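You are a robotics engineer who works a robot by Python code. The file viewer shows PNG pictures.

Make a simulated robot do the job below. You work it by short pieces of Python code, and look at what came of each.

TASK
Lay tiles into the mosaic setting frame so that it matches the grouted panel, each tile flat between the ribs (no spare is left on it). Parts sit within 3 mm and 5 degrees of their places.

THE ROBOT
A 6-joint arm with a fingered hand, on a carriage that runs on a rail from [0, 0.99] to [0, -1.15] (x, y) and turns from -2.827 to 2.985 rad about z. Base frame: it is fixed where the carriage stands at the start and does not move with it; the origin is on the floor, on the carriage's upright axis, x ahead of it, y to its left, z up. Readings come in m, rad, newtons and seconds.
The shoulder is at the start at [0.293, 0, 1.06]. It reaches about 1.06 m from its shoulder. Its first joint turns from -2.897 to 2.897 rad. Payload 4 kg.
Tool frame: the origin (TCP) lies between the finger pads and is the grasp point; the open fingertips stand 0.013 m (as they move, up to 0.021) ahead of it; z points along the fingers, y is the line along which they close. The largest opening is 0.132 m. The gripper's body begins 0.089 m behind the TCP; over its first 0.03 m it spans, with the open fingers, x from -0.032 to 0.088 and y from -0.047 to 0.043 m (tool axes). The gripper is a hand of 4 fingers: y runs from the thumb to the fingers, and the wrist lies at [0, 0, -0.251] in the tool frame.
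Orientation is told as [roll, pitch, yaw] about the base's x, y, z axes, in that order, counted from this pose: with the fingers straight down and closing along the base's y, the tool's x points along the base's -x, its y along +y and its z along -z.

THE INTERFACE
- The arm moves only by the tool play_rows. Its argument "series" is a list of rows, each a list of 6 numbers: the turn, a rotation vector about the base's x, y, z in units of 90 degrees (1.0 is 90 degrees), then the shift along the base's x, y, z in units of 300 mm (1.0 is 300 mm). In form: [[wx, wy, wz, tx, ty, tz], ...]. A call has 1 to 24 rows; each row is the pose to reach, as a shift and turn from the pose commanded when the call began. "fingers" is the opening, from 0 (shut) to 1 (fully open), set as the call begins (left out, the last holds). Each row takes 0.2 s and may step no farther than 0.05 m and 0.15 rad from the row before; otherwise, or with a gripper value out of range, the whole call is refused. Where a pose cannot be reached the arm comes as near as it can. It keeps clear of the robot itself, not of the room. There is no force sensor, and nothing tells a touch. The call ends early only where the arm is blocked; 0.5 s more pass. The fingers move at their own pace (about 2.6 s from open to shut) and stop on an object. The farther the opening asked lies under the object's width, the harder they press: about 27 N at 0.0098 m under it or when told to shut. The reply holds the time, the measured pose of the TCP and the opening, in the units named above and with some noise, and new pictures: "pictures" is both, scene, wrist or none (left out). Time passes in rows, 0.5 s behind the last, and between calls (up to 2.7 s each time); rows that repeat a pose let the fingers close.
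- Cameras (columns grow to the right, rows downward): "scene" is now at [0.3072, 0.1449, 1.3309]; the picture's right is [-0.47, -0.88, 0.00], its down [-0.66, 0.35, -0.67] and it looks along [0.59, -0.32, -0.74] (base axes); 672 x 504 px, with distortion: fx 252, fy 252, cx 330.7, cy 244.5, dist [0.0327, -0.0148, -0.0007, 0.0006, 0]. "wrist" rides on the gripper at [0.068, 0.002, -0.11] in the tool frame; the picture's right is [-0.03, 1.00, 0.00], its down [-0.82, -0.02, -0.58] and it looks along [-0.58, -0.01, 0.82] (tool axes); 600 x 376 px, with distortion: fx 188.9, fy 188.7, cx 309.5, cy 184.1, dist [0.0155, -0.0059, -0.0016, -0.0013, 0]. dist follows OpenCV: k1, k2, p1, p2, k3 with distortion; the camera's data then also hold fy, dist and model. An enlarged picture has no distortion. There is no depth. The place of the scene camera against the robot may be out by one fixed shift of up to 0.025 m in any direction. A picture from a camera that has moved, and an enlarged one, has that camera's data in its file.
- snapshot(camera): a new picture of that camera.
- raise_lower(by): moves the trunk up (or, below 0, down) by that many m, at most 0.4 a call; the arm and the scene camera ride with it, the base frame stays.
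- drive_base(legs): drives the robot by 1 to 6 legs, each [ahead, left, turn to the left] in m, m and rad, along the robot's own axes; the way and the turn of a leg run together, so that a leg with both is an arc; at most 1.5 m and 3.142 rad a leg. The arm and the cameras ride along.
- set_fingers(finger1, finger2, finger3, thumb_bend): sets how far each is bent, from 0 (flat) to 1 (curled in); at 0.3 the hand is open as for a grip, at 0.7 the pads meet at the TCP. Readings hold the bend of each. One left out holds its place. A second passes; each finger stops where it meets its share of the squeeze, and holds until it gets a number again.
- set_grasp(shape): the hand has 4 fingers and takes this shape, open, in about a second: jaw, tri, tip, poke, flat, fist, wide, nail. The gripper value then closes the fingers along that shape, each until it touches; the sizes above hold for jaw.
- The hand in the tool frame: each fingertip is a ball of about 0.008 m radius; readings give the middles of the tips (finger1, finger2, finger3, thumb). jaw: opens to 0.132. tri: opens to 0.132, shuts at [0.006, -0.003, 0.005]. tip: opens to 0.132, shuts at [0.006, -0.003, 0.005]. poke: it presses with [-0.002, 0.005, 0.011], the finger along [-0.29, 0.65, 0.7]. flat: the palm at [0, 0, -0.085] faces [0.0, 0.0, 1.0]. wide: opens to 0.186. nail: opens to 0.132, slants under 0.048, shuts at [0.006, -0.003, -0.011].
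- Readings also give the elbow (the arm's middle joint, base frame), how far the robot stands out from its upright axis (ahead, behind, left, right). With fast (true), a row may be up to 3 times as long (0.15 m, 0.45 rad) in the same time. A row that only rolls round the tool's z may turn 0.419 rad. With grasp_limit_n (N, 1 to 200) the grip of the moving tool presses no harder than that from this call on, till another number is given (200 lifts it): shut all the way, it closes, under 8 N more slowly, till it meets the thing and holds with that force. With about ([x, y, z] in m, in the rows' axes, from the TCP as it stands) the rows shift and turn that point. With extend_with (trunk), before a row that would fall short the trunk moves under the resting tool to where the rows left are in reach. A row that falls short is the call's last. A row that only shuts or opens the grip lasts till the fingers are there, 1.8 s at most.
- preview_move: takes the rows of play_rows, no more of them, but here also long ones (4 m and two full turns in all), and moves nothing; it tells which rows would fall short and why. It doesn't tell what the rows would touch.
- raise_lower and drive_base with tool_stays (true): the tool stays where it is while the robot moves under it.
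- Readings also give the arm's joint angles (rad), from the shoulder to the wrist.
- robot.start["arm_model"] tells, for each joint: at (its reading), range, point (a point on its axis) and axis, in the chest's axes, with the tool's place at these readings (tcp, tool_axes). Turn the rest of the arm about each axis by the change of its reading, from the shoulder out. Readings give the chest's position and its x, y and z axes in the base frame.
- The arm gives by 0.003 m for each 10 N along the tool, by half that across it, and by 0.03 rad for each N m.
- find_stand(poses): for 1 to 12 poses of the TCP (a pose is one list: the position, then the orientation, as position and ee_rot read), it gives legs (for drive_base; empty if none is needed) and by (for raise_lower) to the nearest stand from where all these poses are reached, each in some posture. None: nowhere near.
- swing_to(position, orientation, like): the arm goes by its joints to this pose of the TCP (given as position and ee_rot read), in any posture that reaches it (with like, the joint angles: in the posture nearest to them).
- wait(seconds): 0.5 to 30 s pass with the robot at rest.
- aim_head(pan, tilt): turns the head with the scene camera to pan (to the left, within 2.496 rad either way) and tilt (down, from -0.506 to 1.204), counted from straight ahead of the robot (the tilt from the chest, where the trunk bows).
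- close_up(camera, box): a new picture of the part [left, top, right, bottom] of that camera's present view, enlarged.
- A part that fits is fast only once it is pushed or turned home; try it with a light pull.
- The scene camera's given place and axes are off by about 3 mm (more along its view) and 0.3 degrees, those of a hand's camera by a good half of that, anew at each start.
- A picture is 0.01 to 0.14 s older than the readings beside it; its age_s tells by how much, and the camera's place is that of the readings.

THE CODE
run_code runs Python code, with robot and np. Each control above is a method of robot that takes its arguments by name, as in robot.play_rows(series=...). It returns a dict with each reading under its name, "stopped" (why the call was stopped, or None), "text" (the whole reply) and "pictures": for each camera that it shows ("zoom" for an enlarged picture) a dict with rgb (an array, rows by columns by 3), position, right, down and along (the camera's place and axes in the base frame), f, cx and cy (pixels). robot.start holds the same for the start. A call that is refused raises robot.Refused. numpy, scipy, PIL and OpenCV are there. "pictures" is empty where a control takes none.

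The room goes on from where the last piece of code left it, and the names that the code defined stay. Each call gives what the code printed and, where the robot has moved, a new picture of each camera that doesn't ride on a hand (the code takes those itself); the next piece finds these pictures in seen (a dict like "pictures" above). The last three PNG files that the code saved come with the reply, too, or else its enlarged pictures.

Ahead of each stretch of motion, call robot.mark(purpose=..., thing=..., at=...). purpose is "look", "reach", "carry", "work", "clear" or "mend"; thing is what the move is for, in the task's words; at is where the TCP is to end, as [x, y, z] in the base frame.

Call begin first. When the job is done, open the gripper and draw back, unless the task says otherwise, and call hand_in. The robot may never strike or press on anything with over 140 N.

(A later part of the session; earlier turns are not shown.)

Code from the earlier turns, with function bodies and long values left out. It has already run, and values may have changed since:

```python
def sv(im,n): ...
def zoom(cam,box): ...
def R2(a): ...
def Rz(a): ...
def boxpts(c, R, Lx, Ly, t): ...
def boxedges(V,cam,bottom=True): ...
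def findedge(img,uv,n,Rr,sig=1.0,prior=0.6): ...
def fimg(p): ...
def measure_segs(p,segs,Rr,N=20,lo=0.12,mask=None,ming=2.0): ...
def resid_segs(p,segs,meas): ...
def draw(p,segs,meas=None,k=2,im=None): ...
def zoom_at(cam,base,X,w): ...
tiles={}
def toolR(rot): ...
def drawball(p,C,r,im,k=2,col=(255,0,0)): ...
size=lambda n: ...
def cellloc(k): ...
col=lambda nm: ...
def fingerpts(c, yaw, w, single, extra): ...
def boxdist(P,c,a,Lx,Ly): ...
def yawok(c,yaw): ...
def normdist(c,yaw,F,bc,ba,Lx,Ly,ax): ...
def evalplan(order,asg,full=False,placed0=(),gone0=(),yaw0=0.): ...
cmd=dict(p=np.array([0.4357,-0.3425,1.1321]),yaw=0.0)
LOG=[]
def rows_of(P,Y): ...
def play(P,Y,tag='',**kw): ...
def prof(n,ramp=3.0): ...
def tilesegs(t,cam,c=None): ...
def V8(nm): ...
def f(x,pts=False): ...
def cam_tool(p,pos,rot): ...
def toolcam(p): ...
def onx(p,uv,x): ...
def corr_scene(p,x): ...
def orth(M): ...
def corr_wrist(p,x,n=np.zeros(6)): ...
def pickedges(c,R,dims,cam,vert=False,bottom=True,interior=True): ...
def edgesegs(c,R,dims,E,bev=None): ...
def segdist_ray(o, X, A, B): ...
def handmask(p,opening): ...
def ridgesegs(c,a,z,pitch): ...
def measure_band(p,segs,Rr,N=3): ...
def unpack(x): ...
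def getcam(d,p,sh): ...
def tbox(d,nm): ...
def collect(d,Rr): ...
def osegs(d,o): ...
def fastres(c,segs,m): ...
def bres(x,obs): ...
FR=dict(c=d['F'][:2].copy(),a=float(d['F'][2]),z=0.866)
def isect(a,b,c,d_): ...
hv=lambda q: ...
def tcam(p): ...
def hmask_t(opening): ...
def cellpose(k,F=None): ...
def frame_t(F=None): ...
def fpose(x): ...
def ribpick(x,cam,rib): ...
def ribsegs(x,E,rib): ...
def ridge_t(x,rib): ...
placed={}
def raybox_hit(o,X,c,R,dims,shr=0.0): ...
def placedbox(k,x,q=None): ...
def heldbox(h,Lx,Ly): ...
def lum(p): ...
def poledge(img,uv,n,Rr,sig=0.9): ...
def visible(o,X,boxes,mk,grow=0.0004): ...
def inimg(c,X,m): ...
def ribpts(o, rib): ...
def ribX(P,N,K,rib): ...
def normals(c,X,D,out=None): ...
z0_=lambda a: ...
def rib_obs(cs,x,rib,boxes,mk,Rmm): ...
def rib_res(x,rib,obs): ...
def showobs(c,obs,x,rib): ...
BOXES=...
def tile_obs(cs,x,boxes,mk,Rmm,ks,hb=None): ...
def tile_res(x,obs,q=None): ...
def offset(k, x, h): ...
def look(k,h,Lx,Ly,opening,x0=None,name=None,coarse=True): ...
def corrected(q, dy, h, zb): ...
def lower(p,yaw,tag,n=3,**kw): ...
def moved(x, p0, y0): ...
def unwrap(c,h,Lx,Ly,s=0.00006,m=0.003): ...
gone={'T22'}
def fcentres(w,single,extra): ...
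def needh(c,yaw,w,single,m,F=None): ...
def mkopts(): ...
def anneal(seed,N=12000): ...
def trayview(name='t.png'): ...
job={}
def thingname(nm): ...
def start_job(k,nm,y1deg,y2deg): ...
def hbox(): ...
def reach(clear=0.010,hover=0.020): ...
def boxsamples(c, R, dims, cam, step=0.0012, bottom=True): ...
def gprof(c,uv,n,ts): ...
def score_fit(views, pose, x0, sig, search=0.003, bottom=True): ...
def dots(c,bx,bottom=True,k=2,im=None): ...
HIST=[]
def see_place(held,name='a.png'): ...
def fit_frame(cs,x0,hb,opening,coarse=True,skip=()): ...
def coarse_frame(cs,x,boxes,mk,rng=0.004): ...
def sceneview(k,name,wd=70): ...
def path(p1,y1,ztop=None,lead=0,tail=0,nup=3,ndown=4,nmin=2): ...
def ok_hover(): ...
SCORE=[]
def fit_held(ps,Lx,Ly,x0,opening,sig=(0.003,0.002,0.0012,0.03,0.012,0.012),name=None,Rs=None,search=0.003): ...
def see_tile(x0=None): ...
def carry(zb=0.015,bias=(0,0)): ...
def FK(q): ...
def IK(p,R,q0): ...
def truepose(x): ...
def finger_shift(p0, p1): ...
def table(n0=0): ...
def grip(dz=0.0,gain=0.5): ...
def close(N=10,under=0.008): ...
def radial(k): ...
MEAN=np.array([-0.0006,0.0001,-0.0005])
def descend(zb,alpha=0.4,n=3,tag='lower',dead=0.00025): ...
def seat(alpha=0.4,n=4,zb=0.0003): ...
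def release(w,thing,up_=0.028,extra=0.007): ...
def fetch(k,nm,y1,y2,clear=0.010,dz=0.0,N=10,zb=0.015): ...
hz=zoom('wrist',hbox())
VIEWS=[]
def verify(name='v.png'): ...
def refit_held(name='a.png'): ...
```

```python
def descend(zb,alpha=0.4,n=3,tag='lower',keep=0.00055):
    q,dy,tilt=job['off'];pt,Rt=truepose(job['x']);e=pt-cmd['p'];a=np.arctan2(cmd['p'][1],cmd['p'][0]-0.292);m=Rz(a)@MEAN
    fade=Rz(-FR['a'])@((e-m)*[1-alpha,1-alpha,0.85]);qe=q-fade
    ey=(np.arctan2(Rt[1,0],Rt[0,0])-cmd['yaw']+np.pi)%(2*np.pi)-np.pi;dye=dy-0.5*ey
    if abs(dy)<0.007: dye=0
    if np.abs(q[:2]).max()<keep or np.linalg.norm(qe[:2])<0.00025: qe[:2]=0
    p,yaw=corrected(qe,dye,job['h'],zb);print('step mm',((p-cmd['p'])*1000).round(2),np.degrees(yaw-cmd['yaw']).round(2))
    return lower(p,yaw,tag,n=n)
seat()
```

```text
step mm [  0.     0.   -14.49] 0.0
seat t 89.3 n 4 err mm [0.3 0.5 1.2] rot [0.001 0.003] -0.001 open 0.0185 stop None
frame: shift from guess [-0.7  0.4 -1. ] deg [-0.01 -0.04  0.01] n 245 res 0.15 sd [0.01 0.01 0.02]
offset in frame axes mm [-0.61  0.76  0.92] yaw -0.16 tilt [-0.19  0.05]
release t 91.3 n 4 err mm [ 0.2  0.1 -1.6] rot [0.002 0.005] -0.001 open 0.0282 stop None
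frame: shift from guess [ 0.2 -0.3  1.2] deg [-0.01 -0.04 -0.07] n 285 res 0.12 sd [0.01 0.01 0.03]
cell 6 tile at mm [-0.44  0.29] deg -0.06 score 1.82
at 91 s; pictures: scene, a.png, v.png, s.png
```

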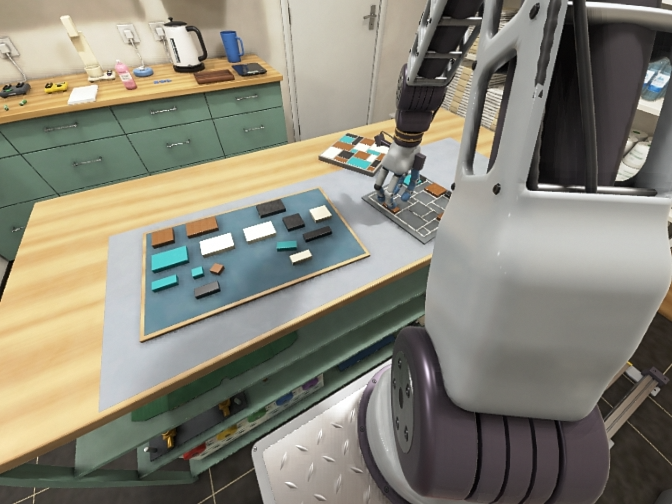

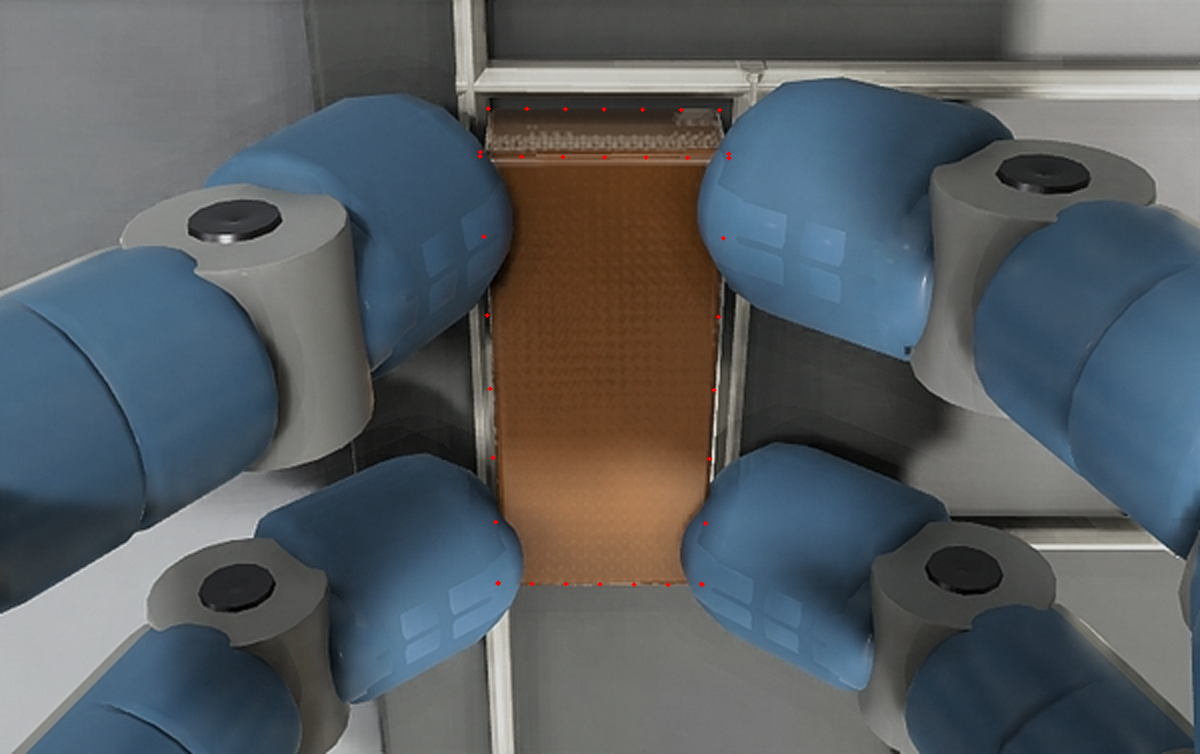

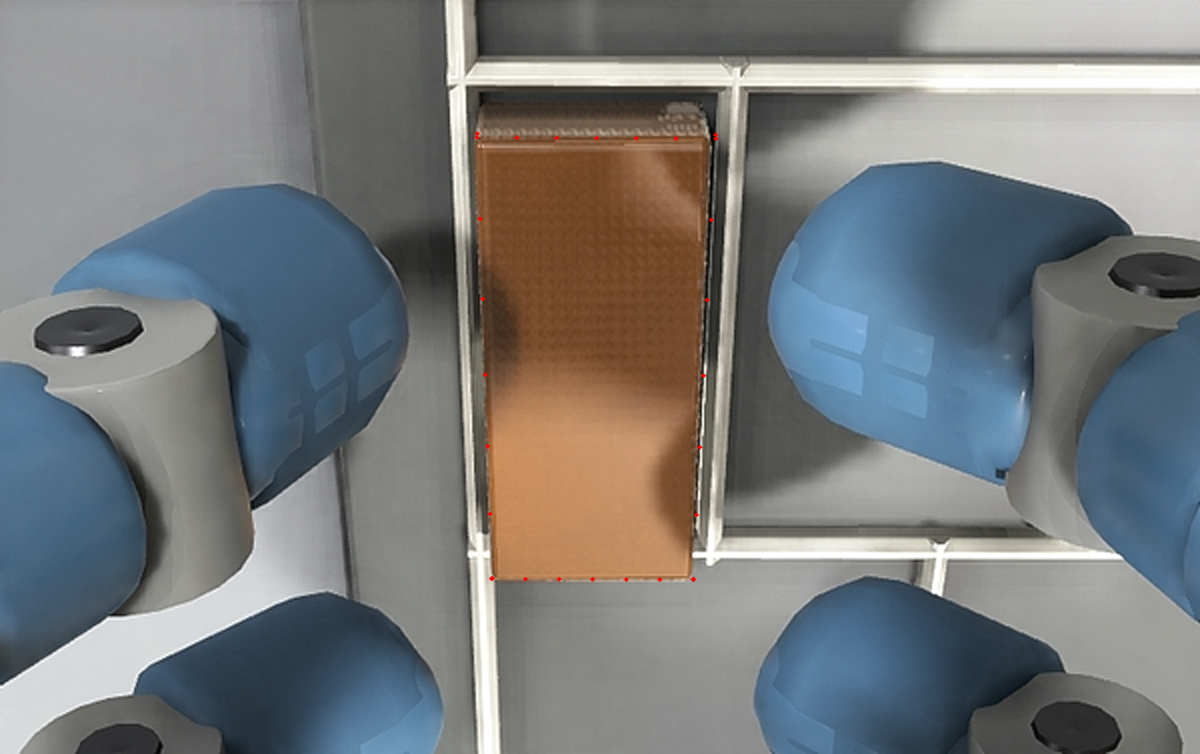

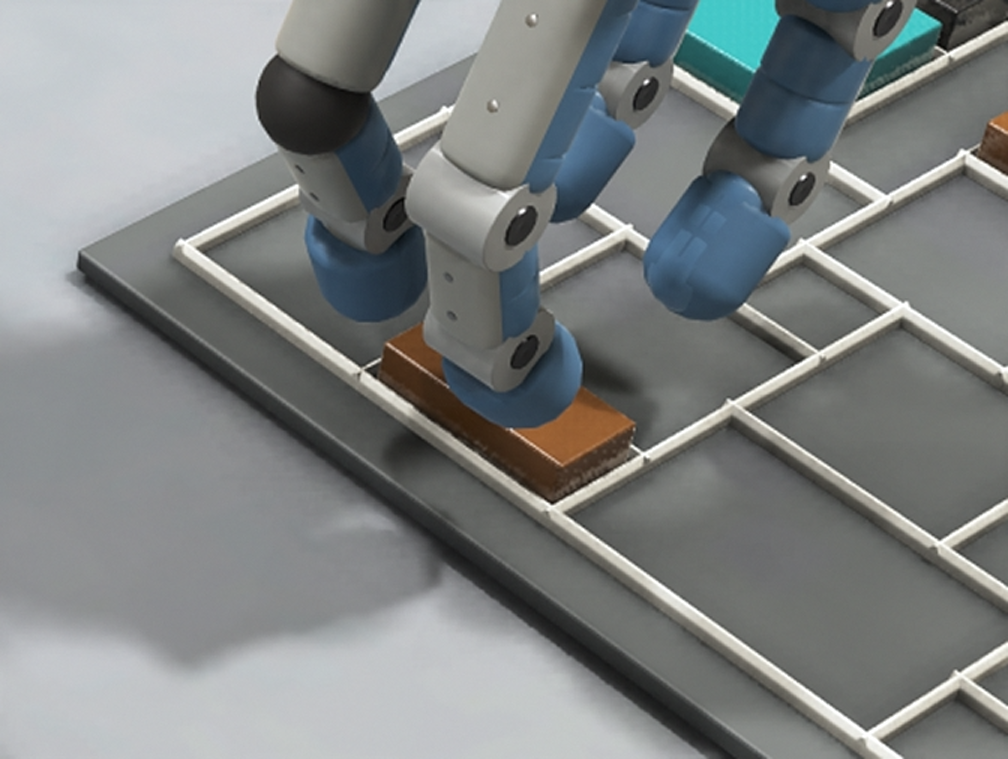

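```python
def clearance(nm,y1,clear=0.010):
    start_job(0,nm,y1,-81);t=tiles[nm];P=fingerpts(t['c'][:2],job['y1'],job['w'],job['single'],clear/2+0.003)
    print(nm,{m:round(boxdist(P,s['c'][:2],s['a'],size(s['nx']),size(s['ny']))*1000,1) for m,s in tiles.items() if m!=nm and m not in gone and boxdist(P,s['c'][:2],s['a'],size(s['nx']),size(s['ny']))<0.012})
for nm,y in(('Br11',-135),('T11a',-93),('W12',-93),('W12',-183),('T12b',-112),('T12a',-93),('K13',-93),('K12b',-93)): clearance(nm,y)
fetch(18,'Br11',-135,-81,dz=-0.001)
```

```text
Br11 {'T11a': np.float64(8.6), 'K12b': np.float64(2.8)}
T11a {'W23a': np.float64(7.8), 'Br11': np.float64(-8.0), 'K12b': np.float64(7.9)}
W12 {'T12b': np.float64(-0.1), 'K13': np.float64(10.4)}
W12 {}
T12b {'W23b': np.float64(9.8), 'K13': np.float64(10.9), 'W12': np.float64(-3.3)}
T12a {'T23': np.float64(8.0)}
K13 {'K22': np.float64(7.5), 'W22': np.float64(7.8)}
K12b {'T11a': np.float64(7.9), 'Br11': np.float64(-0.2)}
reach t 94.3 n 13 err mm [0.9 0.1 0.4] rot [0.005 0.   ] -0.001 open 0.0322 stop None
held mm [-20.33   1.65 -26.26] deg [-0.07 -0.    0.  ] score 2.25
down t 95.2 n 3 err mm [ 0.4  0.2 -0.2] rot [0.005 0.   ] -0.0 open 0.0322 stop None
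held mm [-18.65   1.66  -5.65] deg [ 0.06 -0.    0.01] score 2.18
close t 96.7 n 1 err mm [0.3 0.1 0.1] rot [0.005 0.002] -0.0 open 0.016 stop None
[[0.0173, 0.0161, 0.0049], [-0.0178, 0.004, 0.0007], [-0.0178, -0.0071, 0.0018], [0.0186, -0.0154, 0.0048]]
held mm [-18.53   0.81  -5.04] deg [-0.62  0.07  0.49] score 2.11
carry t 100.5 n 17 err mm [-0.   0.5 -0.3] rot [-0.004 -0.001] -0.004 open 0.0159 stop None
frame: shift from guess [-1.2  1.8  2.3] deg [ 0.39  0.25 -0.07] n 144 res 0.09 sd [0.03 0.02 0.04]
offset in frame axes mm [-0.78 -0.91 13.24] yaw -0.39 tilt [ 0.18 -0.56]
pads [-0.13 -0.44]
slip mm [-0.02 -0.63] side -0.28 pitch 0.24 score 2.13
offset in frame axes mm [-1.07 -0.95 12.6 ] yaw -0.39 tilt [ 0.18 -0.3 ]
at 101 s; pictures: scene, h.png, b.png, a.png
```

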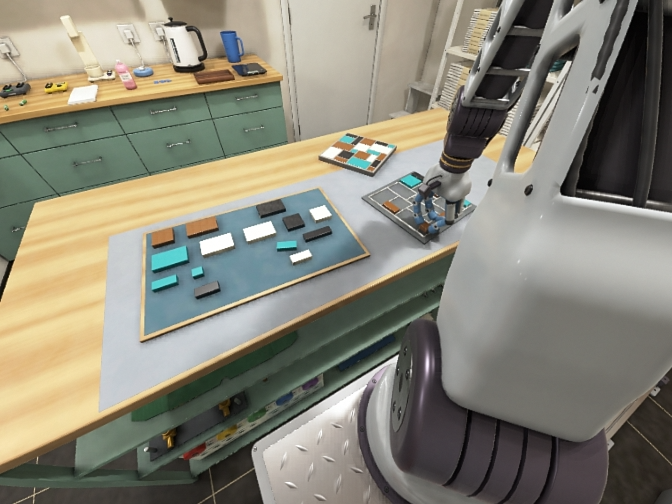

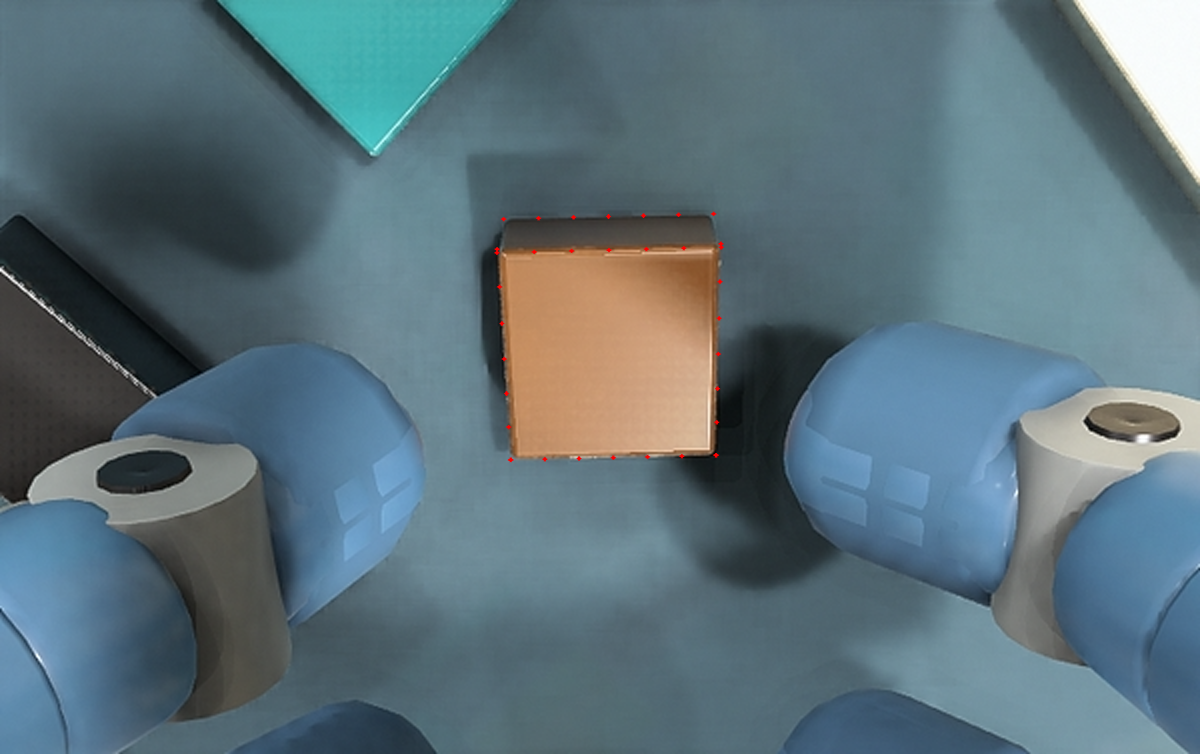

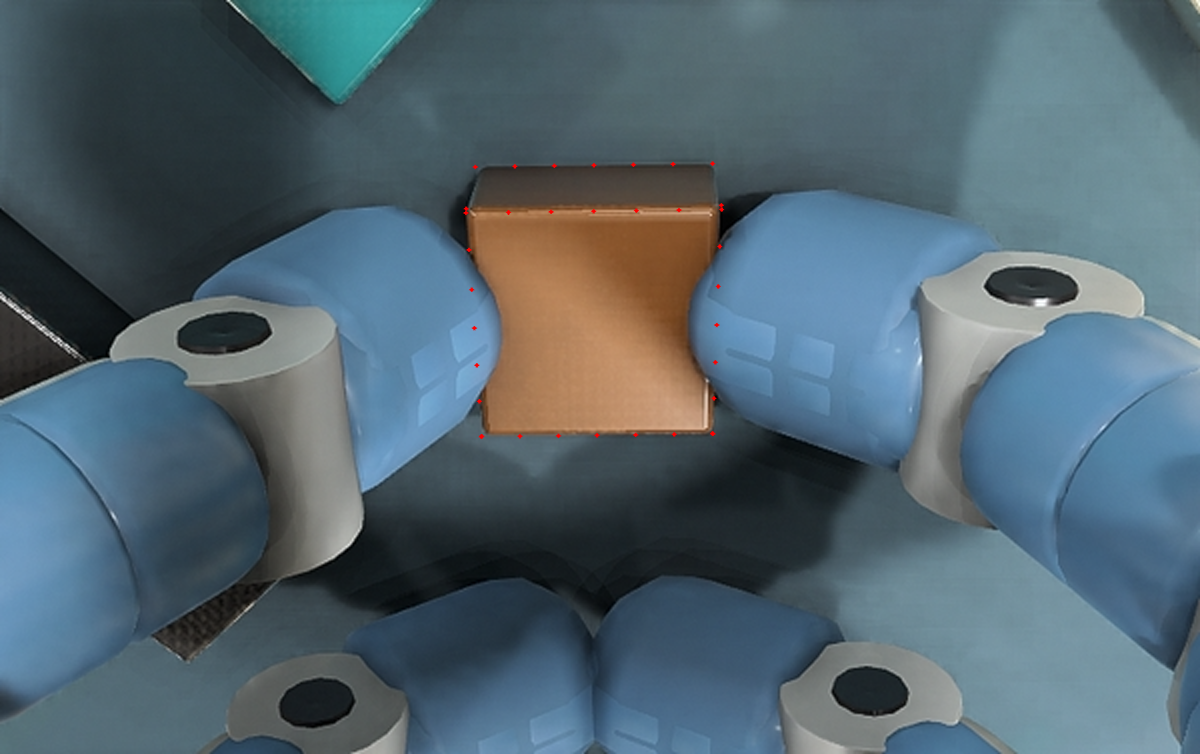

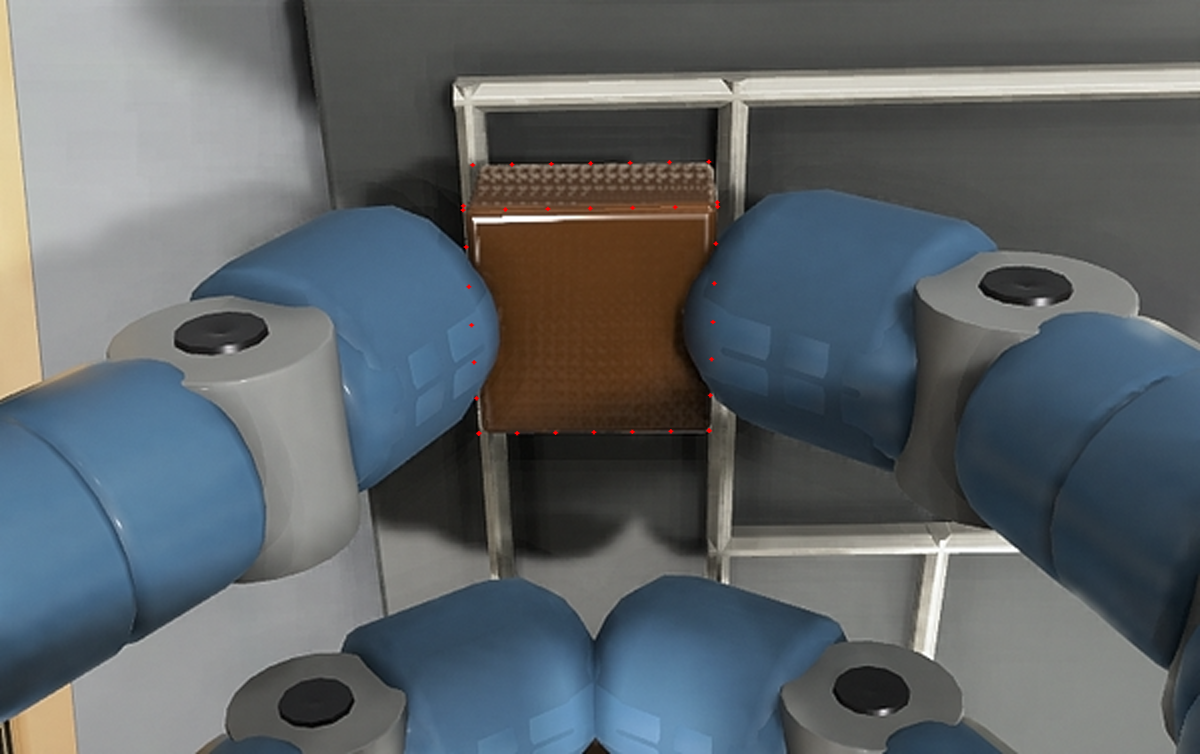

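```python
seat(zb=0.0006)
```

```text
step mm [  0.5    0.32 -13.09] 0.0
seat t 101.6 n 4 err mm [ 0.8  1.3 -0.4] rot [-0.004 -0.001] -0.004 open 0.0159 stop None
frame: shift from guess [ 0.9 -0.9 -0.4] deg [-0.01  0.03 -0.03] n 113 res 0.14 sd [0.03 0.02 0.05]
offset in frame axes mm [ 0.34  0.23 -0.04] yaw -0.38 tilt [ 0.21 -0.33]
release t 103.7 n 4 err mm [1.3 0.2 0.9] rot [-0.004 -0.001] -0.004 open 0.0285 stop None
frame: shift from guess [-1.   0.3 -0.7] deg [-0.   -0.02  0.02] n 202 res 0.1 sd [0.02 0.02 0.03]
cell 18 tile at mm [0.36 0.39] deg 0.02 score 1.99
at 104 s; pictures: scene, a.png, v.png, s.png
```

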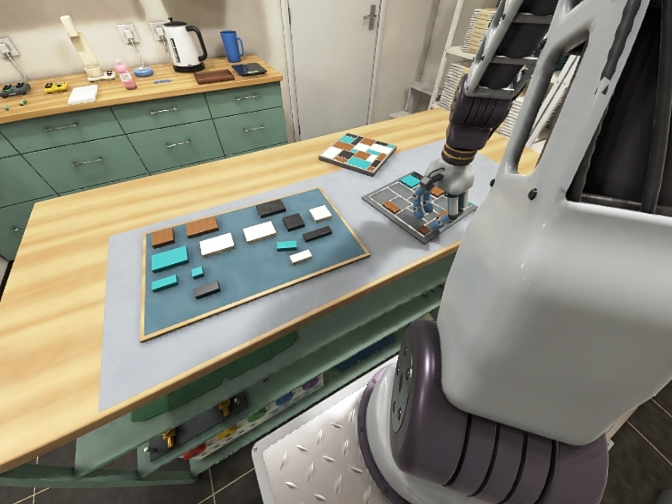

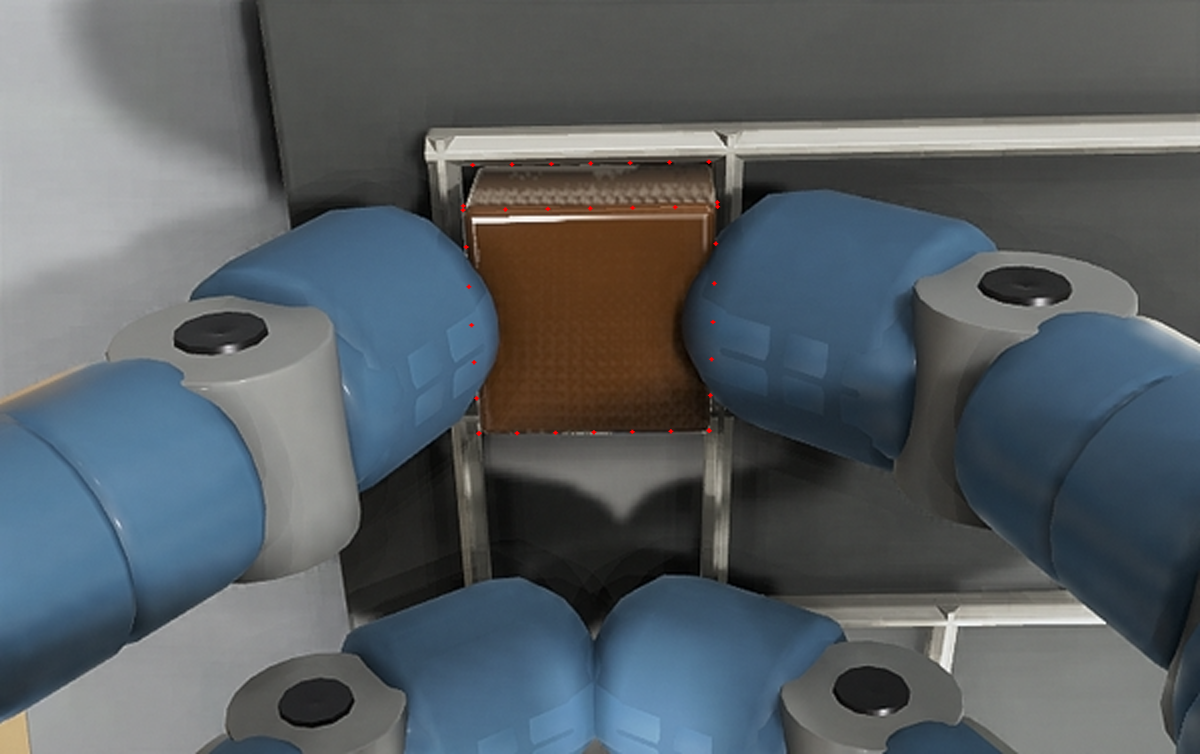

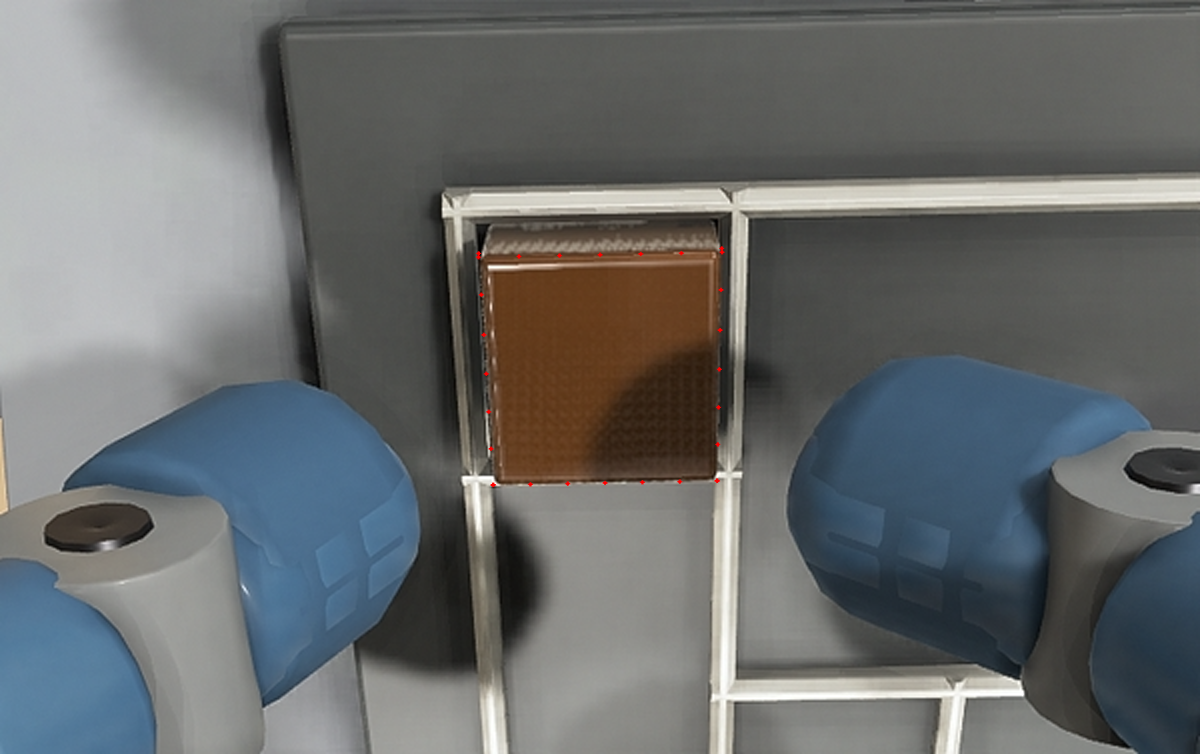

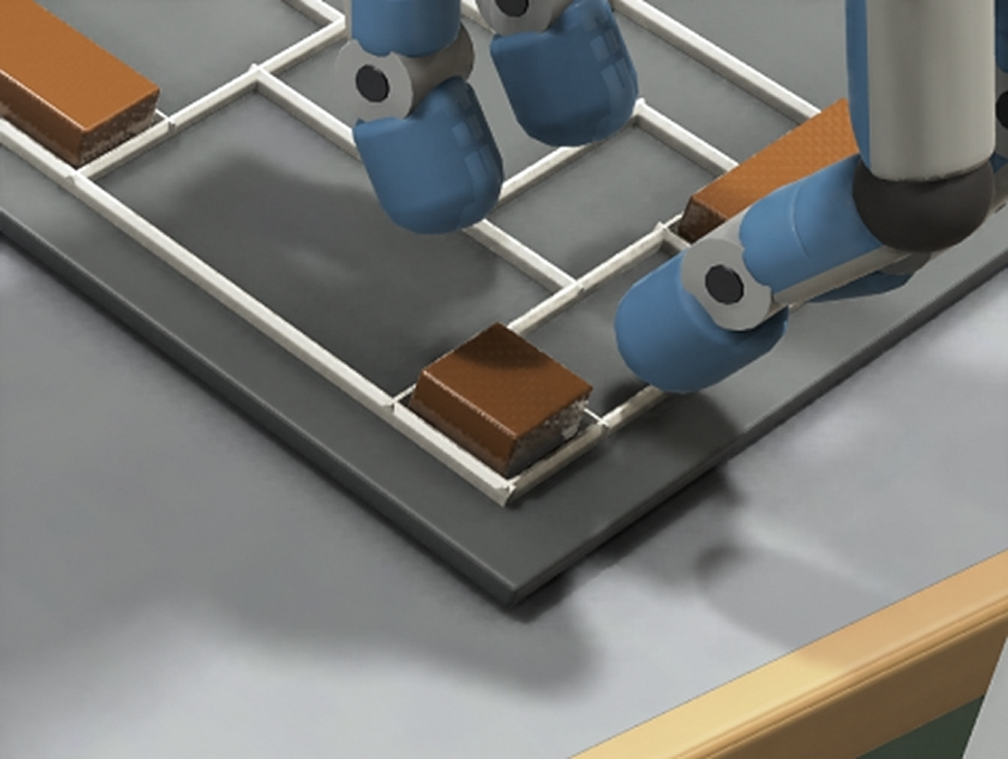

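```python
fetch(8,'T11a',-93,-81,dz=-0.001)
```

```text
reach t 107.2 n 15 err mm [ 1.3  0.9 -0.3] rot [0.002 0.002] 0.002 open 0.0307 stop None
held mm [-18.3    1.25 -25.57] deg [-0.32  0.    0.  ] score 2.29
down t 108.2 n 3 err mm [2.9 1.  0.5] rot [0.002 0.002] 0.005 open 0.0307 stop None
held mm [-18.61   0.16  -5.09] deg [-0.36 -0.    0.  ] score 2.35
close t 109.5 n 1 err mm [2.9 1.3 0.1] rot [0.002 0.002] 0.005 open 0.0155 stop None
[[0.018, 0.0159, 0.0052], [-0.0184, 0.0042, 0.0011], [-0.0183, -0.0067, 0.0025], [0.019, -0.0154, 0.0051]]
held mm [-18.42   0.44  -4.33] deg [-0.35  0.02  0.68] score 2.44
carry t 113.8 n 19 err mm [ 0.4 -1.3  0.1] rot [0.002 0.002] -0.006 open 0.0154 stop None
frame: shift from guess [-1.7  0.2  1.3] deg [ 0.37 -0.06 -0.18] n 262 res 0.14 sd [0.01 0.01 0.02]
offset in frame axes mm [ 0.21 -2.03 13.75] yaw -0.37 tilt [-0.09 -0.86]
pads [0.39 0.44]
slip mm [0.   0.22] side 0.42 pitch 0.85 score 2.39
offset in frame axes mm [ 0.63 -2.   13.97] yaw -0.37 tilt [-0.09 -1.04]
at 114 s; pictures: scene, h.png, b.png, a.png
```

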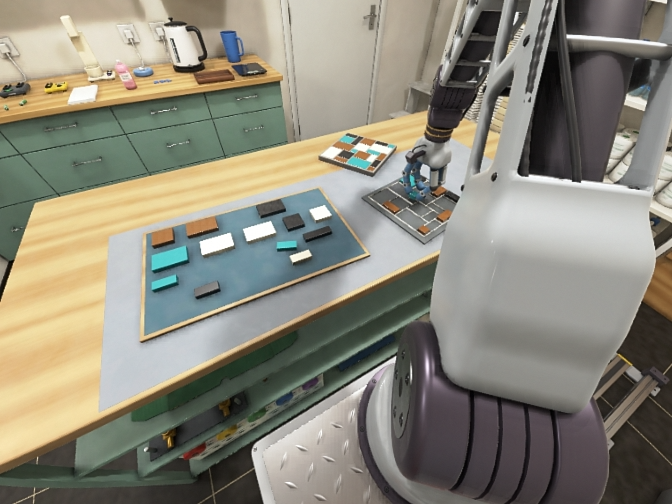

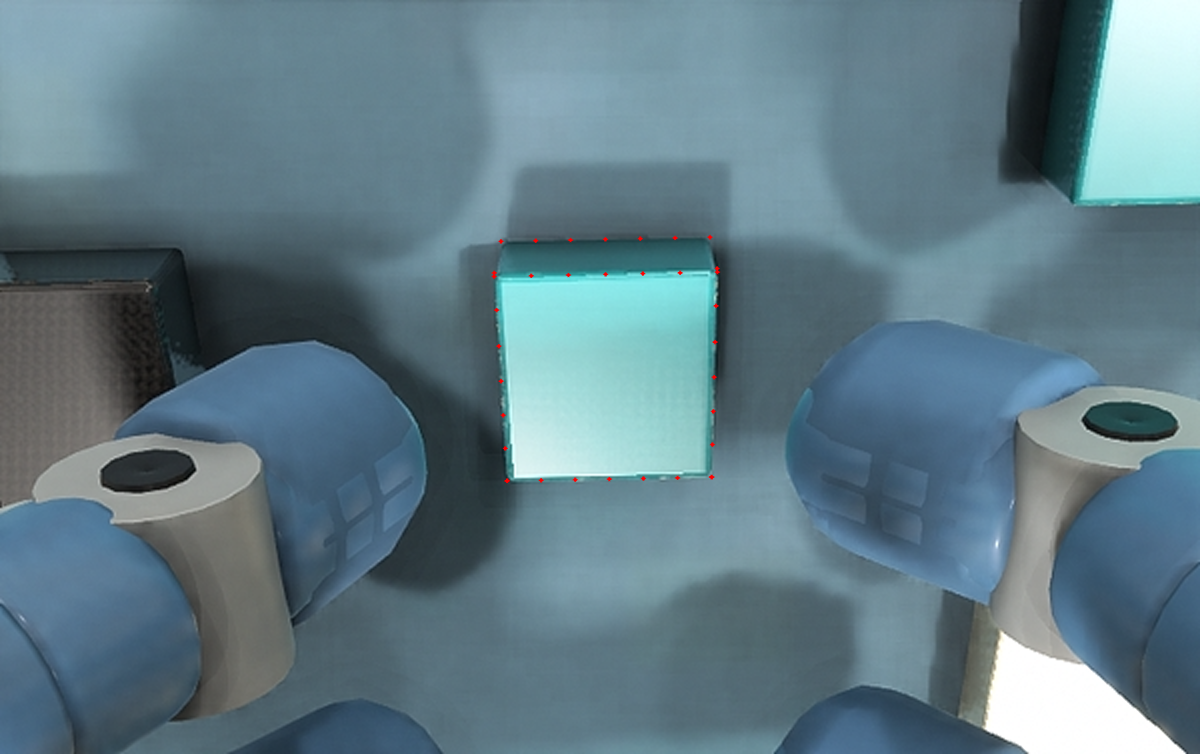

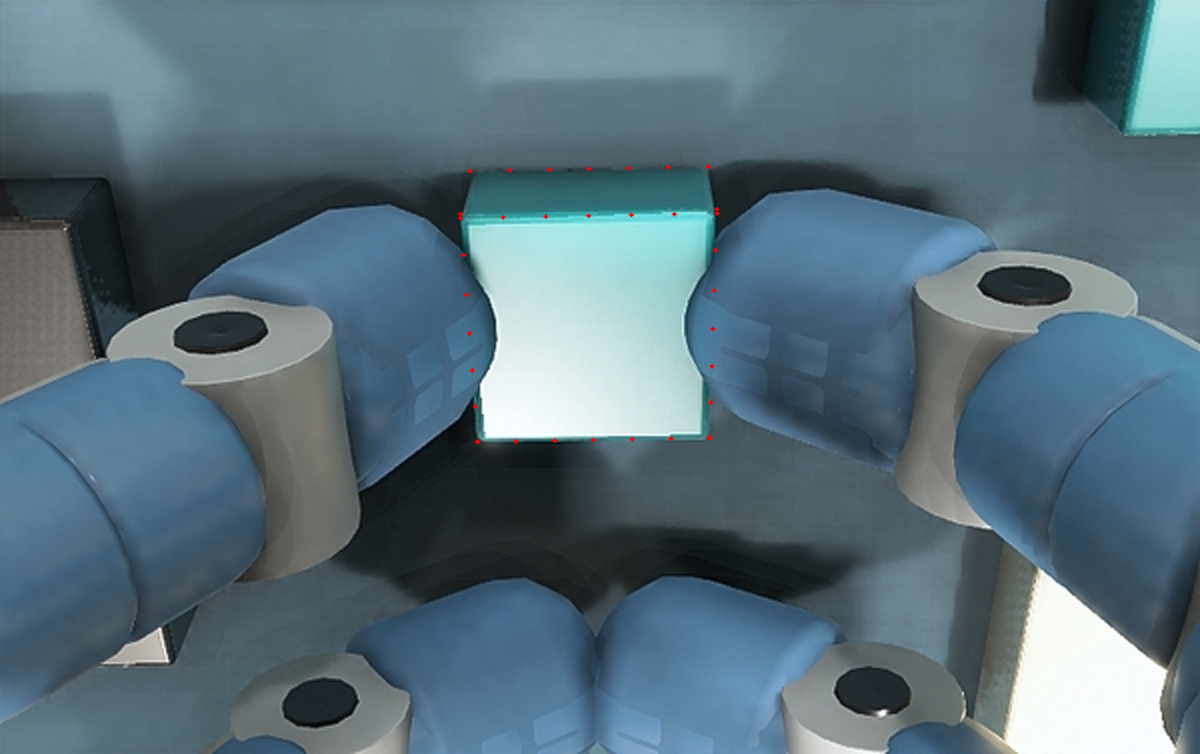

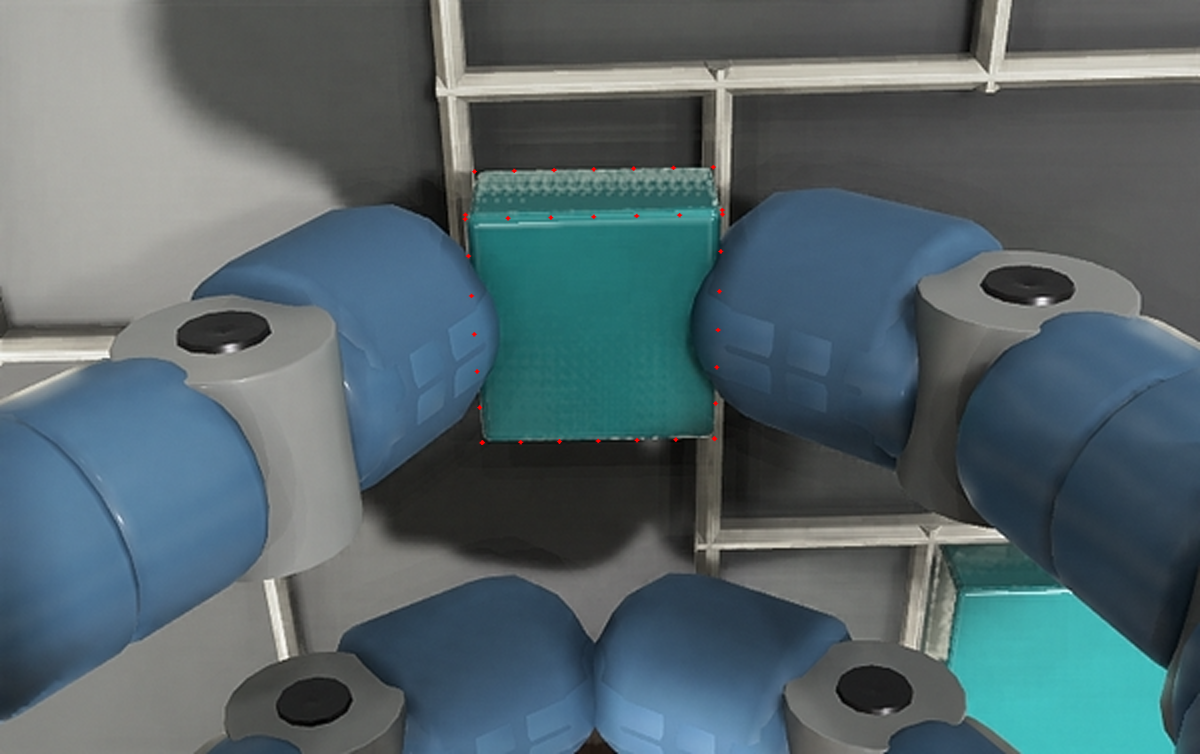

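```python
def place_low(zb=0.0005):
    if np.abs(job['off'][0][:2]).max()>0.0015:
        descend(0.0055);see_place(False)
        if np.abs(job['off'][0][:2]).max()>0.0018: print('still off');return False
        return seat(n=2,zb=zb)
    return seat(zb=zb)
place_low()
```

```text
step mm [-0.68  0.47 -9.16] 0.0
lower t 114.6 n 3 err mm [ 2.4 -0.8 -0.3] rot [0.002 0.002] -0.006 open 0.0154 stop None
frame: shift from guess [ 0.4 -1.2 -0.3] deg [-0.01 -0.01  0.03] n 276 res 0.15 sd [0.01 0.01 0.02]
offset in frame axes mm [ 1.26 -0.97  5.13] yaw -0.36 tilt [-0.1 -1. ]
step mm [-0.46 -0.25 -5.04] 0.0
seat t 115.5 n 2 err mm [ 2.3 -0.3 -0.1] rot [0.002 0.002] -0.006 open 0.0154 stop None
frame: shift from guess [-0.1  0.4 -1. ] deg [-0.01  0.01 -0.04] n 270 res 0.17 sd [0.01 0.01 0.02]
offset in frame axes mm [ 0.36 -1.24  1.11] yaw -0.35 tilt [-0.1  -1.04]
NOT released
at 115 s; pictures: scene, a.png
```

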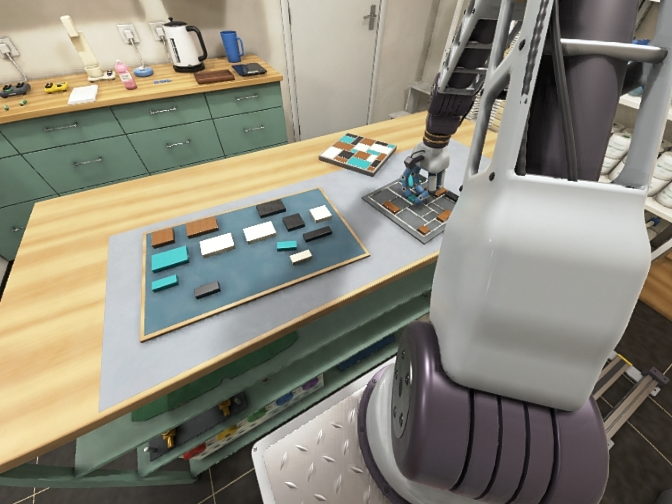

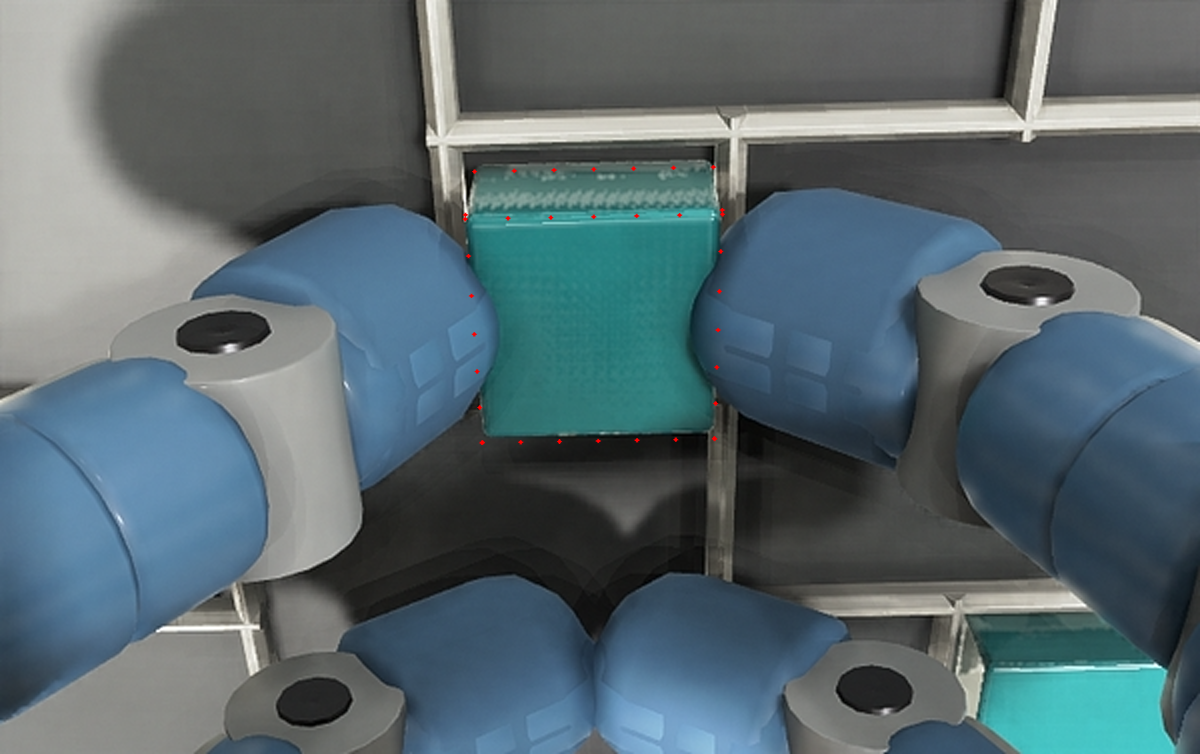

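```python
release(job['w'],job['thing']);verify();table(8)
```

```text
release t 117.5 n 4 err mm [ 1.   0.7 -0.9] rot [0.002 0.002] -0.006 open 0.0279 stop None
frame: shift from guess [1.7 1.3 1.8] deg [ 0.02 -0.02  0.02] n 294 res 0.15 sd [0.01 0.01 0.03]
cell 8 tile at mm [ 0.16 -0.5 ] deg 0.03 score 1.57
10 carry err rtz [-1.   1.7 -0.9] 
10 lower err rtz [-2.   0.  -0.4] dcmd rtz [ 0.5 -1.  -8.4] derr rtz [-1.  -1.6  0.5] dq [  1.6  12.6   2.7  -0.  -15.3  -4.2] dqerr [ 2.7 -2.2  2.9  0.  -0.1 -9.3]
10 seat  err rtz [-1.1  1.1 -0.2] dcmd rtz [ 1.1  0.6 -5.8] derr rtz [0.9 1.  0.2] dq [-0.9 10.2 -1.2  0.  -9.   4.2] dqerr [-1.9  2.  -4.6 -0.4  3.8  7.7]
10 up    err rtz [ 0.1 -0.4 -1.1] dcmd rtz [ 0.  0. 28.] derr rtz [ 1.2 -1.5 -0.8] dq [  0.  -38.2 -15.8   0.   54.    0. ] dqerr [ 2.7  2.2 -1.8  0.6 -2.5 -2.5]
17 carry err rtz [-0.1  0.5 -1.3] 
17 seat  err rtz [-0.5  0.5  0.1] dcmd rtz [  0.1  -0.7 -14.2] derr rtz [-0.4  0.   1.4] dq [  1.3  21.8   7.   -0.  -28.8  -1.3] dqerr [-0.2 -3.1  1.1 -0.3  1.3  0.3]
17 up    err rtz [-0.9  0.1 -2.4] dcmd rtz [ 0.  0. 28.] derr rtz [-0.4 -0.4 -2.5] dq [  0.  -41.9 -15.4   0.   57.4   0. ] dqerr [ 1.   2.7  3.4  1.  -6.6 -1.7]
4 carry err rtz [ 0.6  0.  -2.1] 
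4 seat  err rtz [ 0.6 -0.2 -1.7] dcmd rtz [  0.    0.  -13.6] derr rtz [ 0.1 -0.2  0.4] dq [ -0.   16.4   7.7  -0.  -24.1   0. ] dqerr [ 0.9 -0.7  0.1  1.8 -0.1 -1.6]
4 up    err rtz [ 0.2  0.2 -1.4] dcmd rtz [ 0.  0. 28.] derr rtz [-0.4  0.4  0.3] dq [  0.  -32.9 -17.3   0.   50.2  -0. ] dqerr [-1.6 -2.3  3.7 -3.2 -3.   3.7]
6 carry err rtz [-0.7  0.3 -0.9] 
6 seat  err rtz [-1.5  0.1  0.1] dcmd rtz [  0.    0.  -14.5] derr rtz [-0.8 -0.1  0.9] dq [  0.   25.    7.7   0.  -32.7  -0. ] dqerr [-0.  -3.   2.2 -0.7  0.4  0.3]
6 up    err rtz [-1.3 -0.1 -1.2] dcmd rtz [ 0.  0. 28.] derr rtz [ 0.2 -0.2 -1.2] dq [ -0.  -47.6 -16.   -0.   63.7   0. ] dqerr [ 0.6  1.7  1.   0.2 -4.1 -0.7]
18 carry err rtz [-0.2 -1.3 -1.8] 
18 seat  err rtz [-0.4 -0.1 -1.3] dcmd rtz [  0.1   0.6 -13.1] derr rtz [-0.2  1.3  0.4] dq [ -1.3  26.1   7.   -0.  -33.2   1.3] dqerr [-2.9 -0.9 -0.2 -0.4  1.9  3.2]
18 up    err rtz [ 0.4 -0.8 -0.7] dcmd rtz [ 0.  0. 28.] derr rtz [ 0.8 -0.7  0.7] dq [  0.  -54.5 -17.2   0.   71.7  -0. ] dqerr [ 1.8 -0.2 -2.1  0.7  1.8 -2.6]
8 carry err rtz [ 1.2 -1.4 -1.3] 
8 lower err rtz [ 1.7 -0.1 -1. ] dcmd rtz [-0.8 -0.1 -9.2] derr rtz [0.4 1.2 0.3] dq [  0.2  12.5   7.7  -0.  -20.2  -0.2] dqerr [-2.3 -0.  -1.2 -0.2  0.6  2.2]
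8 seat  err rtz [ 1.5 -0.5  0. ] dcmd rtz [-0.2 -0.5 -5. ] derr rtz [-0.2 -0.4  1. ] dq [  0.9   7.5   3.1  -0.  -10.5  -0.9] dqerr [ 0.8 -1.6 -0.4  0.5  2.6 -1.4]
8 up    err rtz [-0.5 -0.5 -1.8] dcmd rtz [ 0.  0. 28.] derr rtz [-2.1  0.  -1.8] dq [  0.  -42.2 -15.5   0.   57.7  -0. ] dqerr [ 0.  -1.2  8.7 -0.  -7.9  0.6]
at 118 s; pictures: scene, v.png, s.png
```

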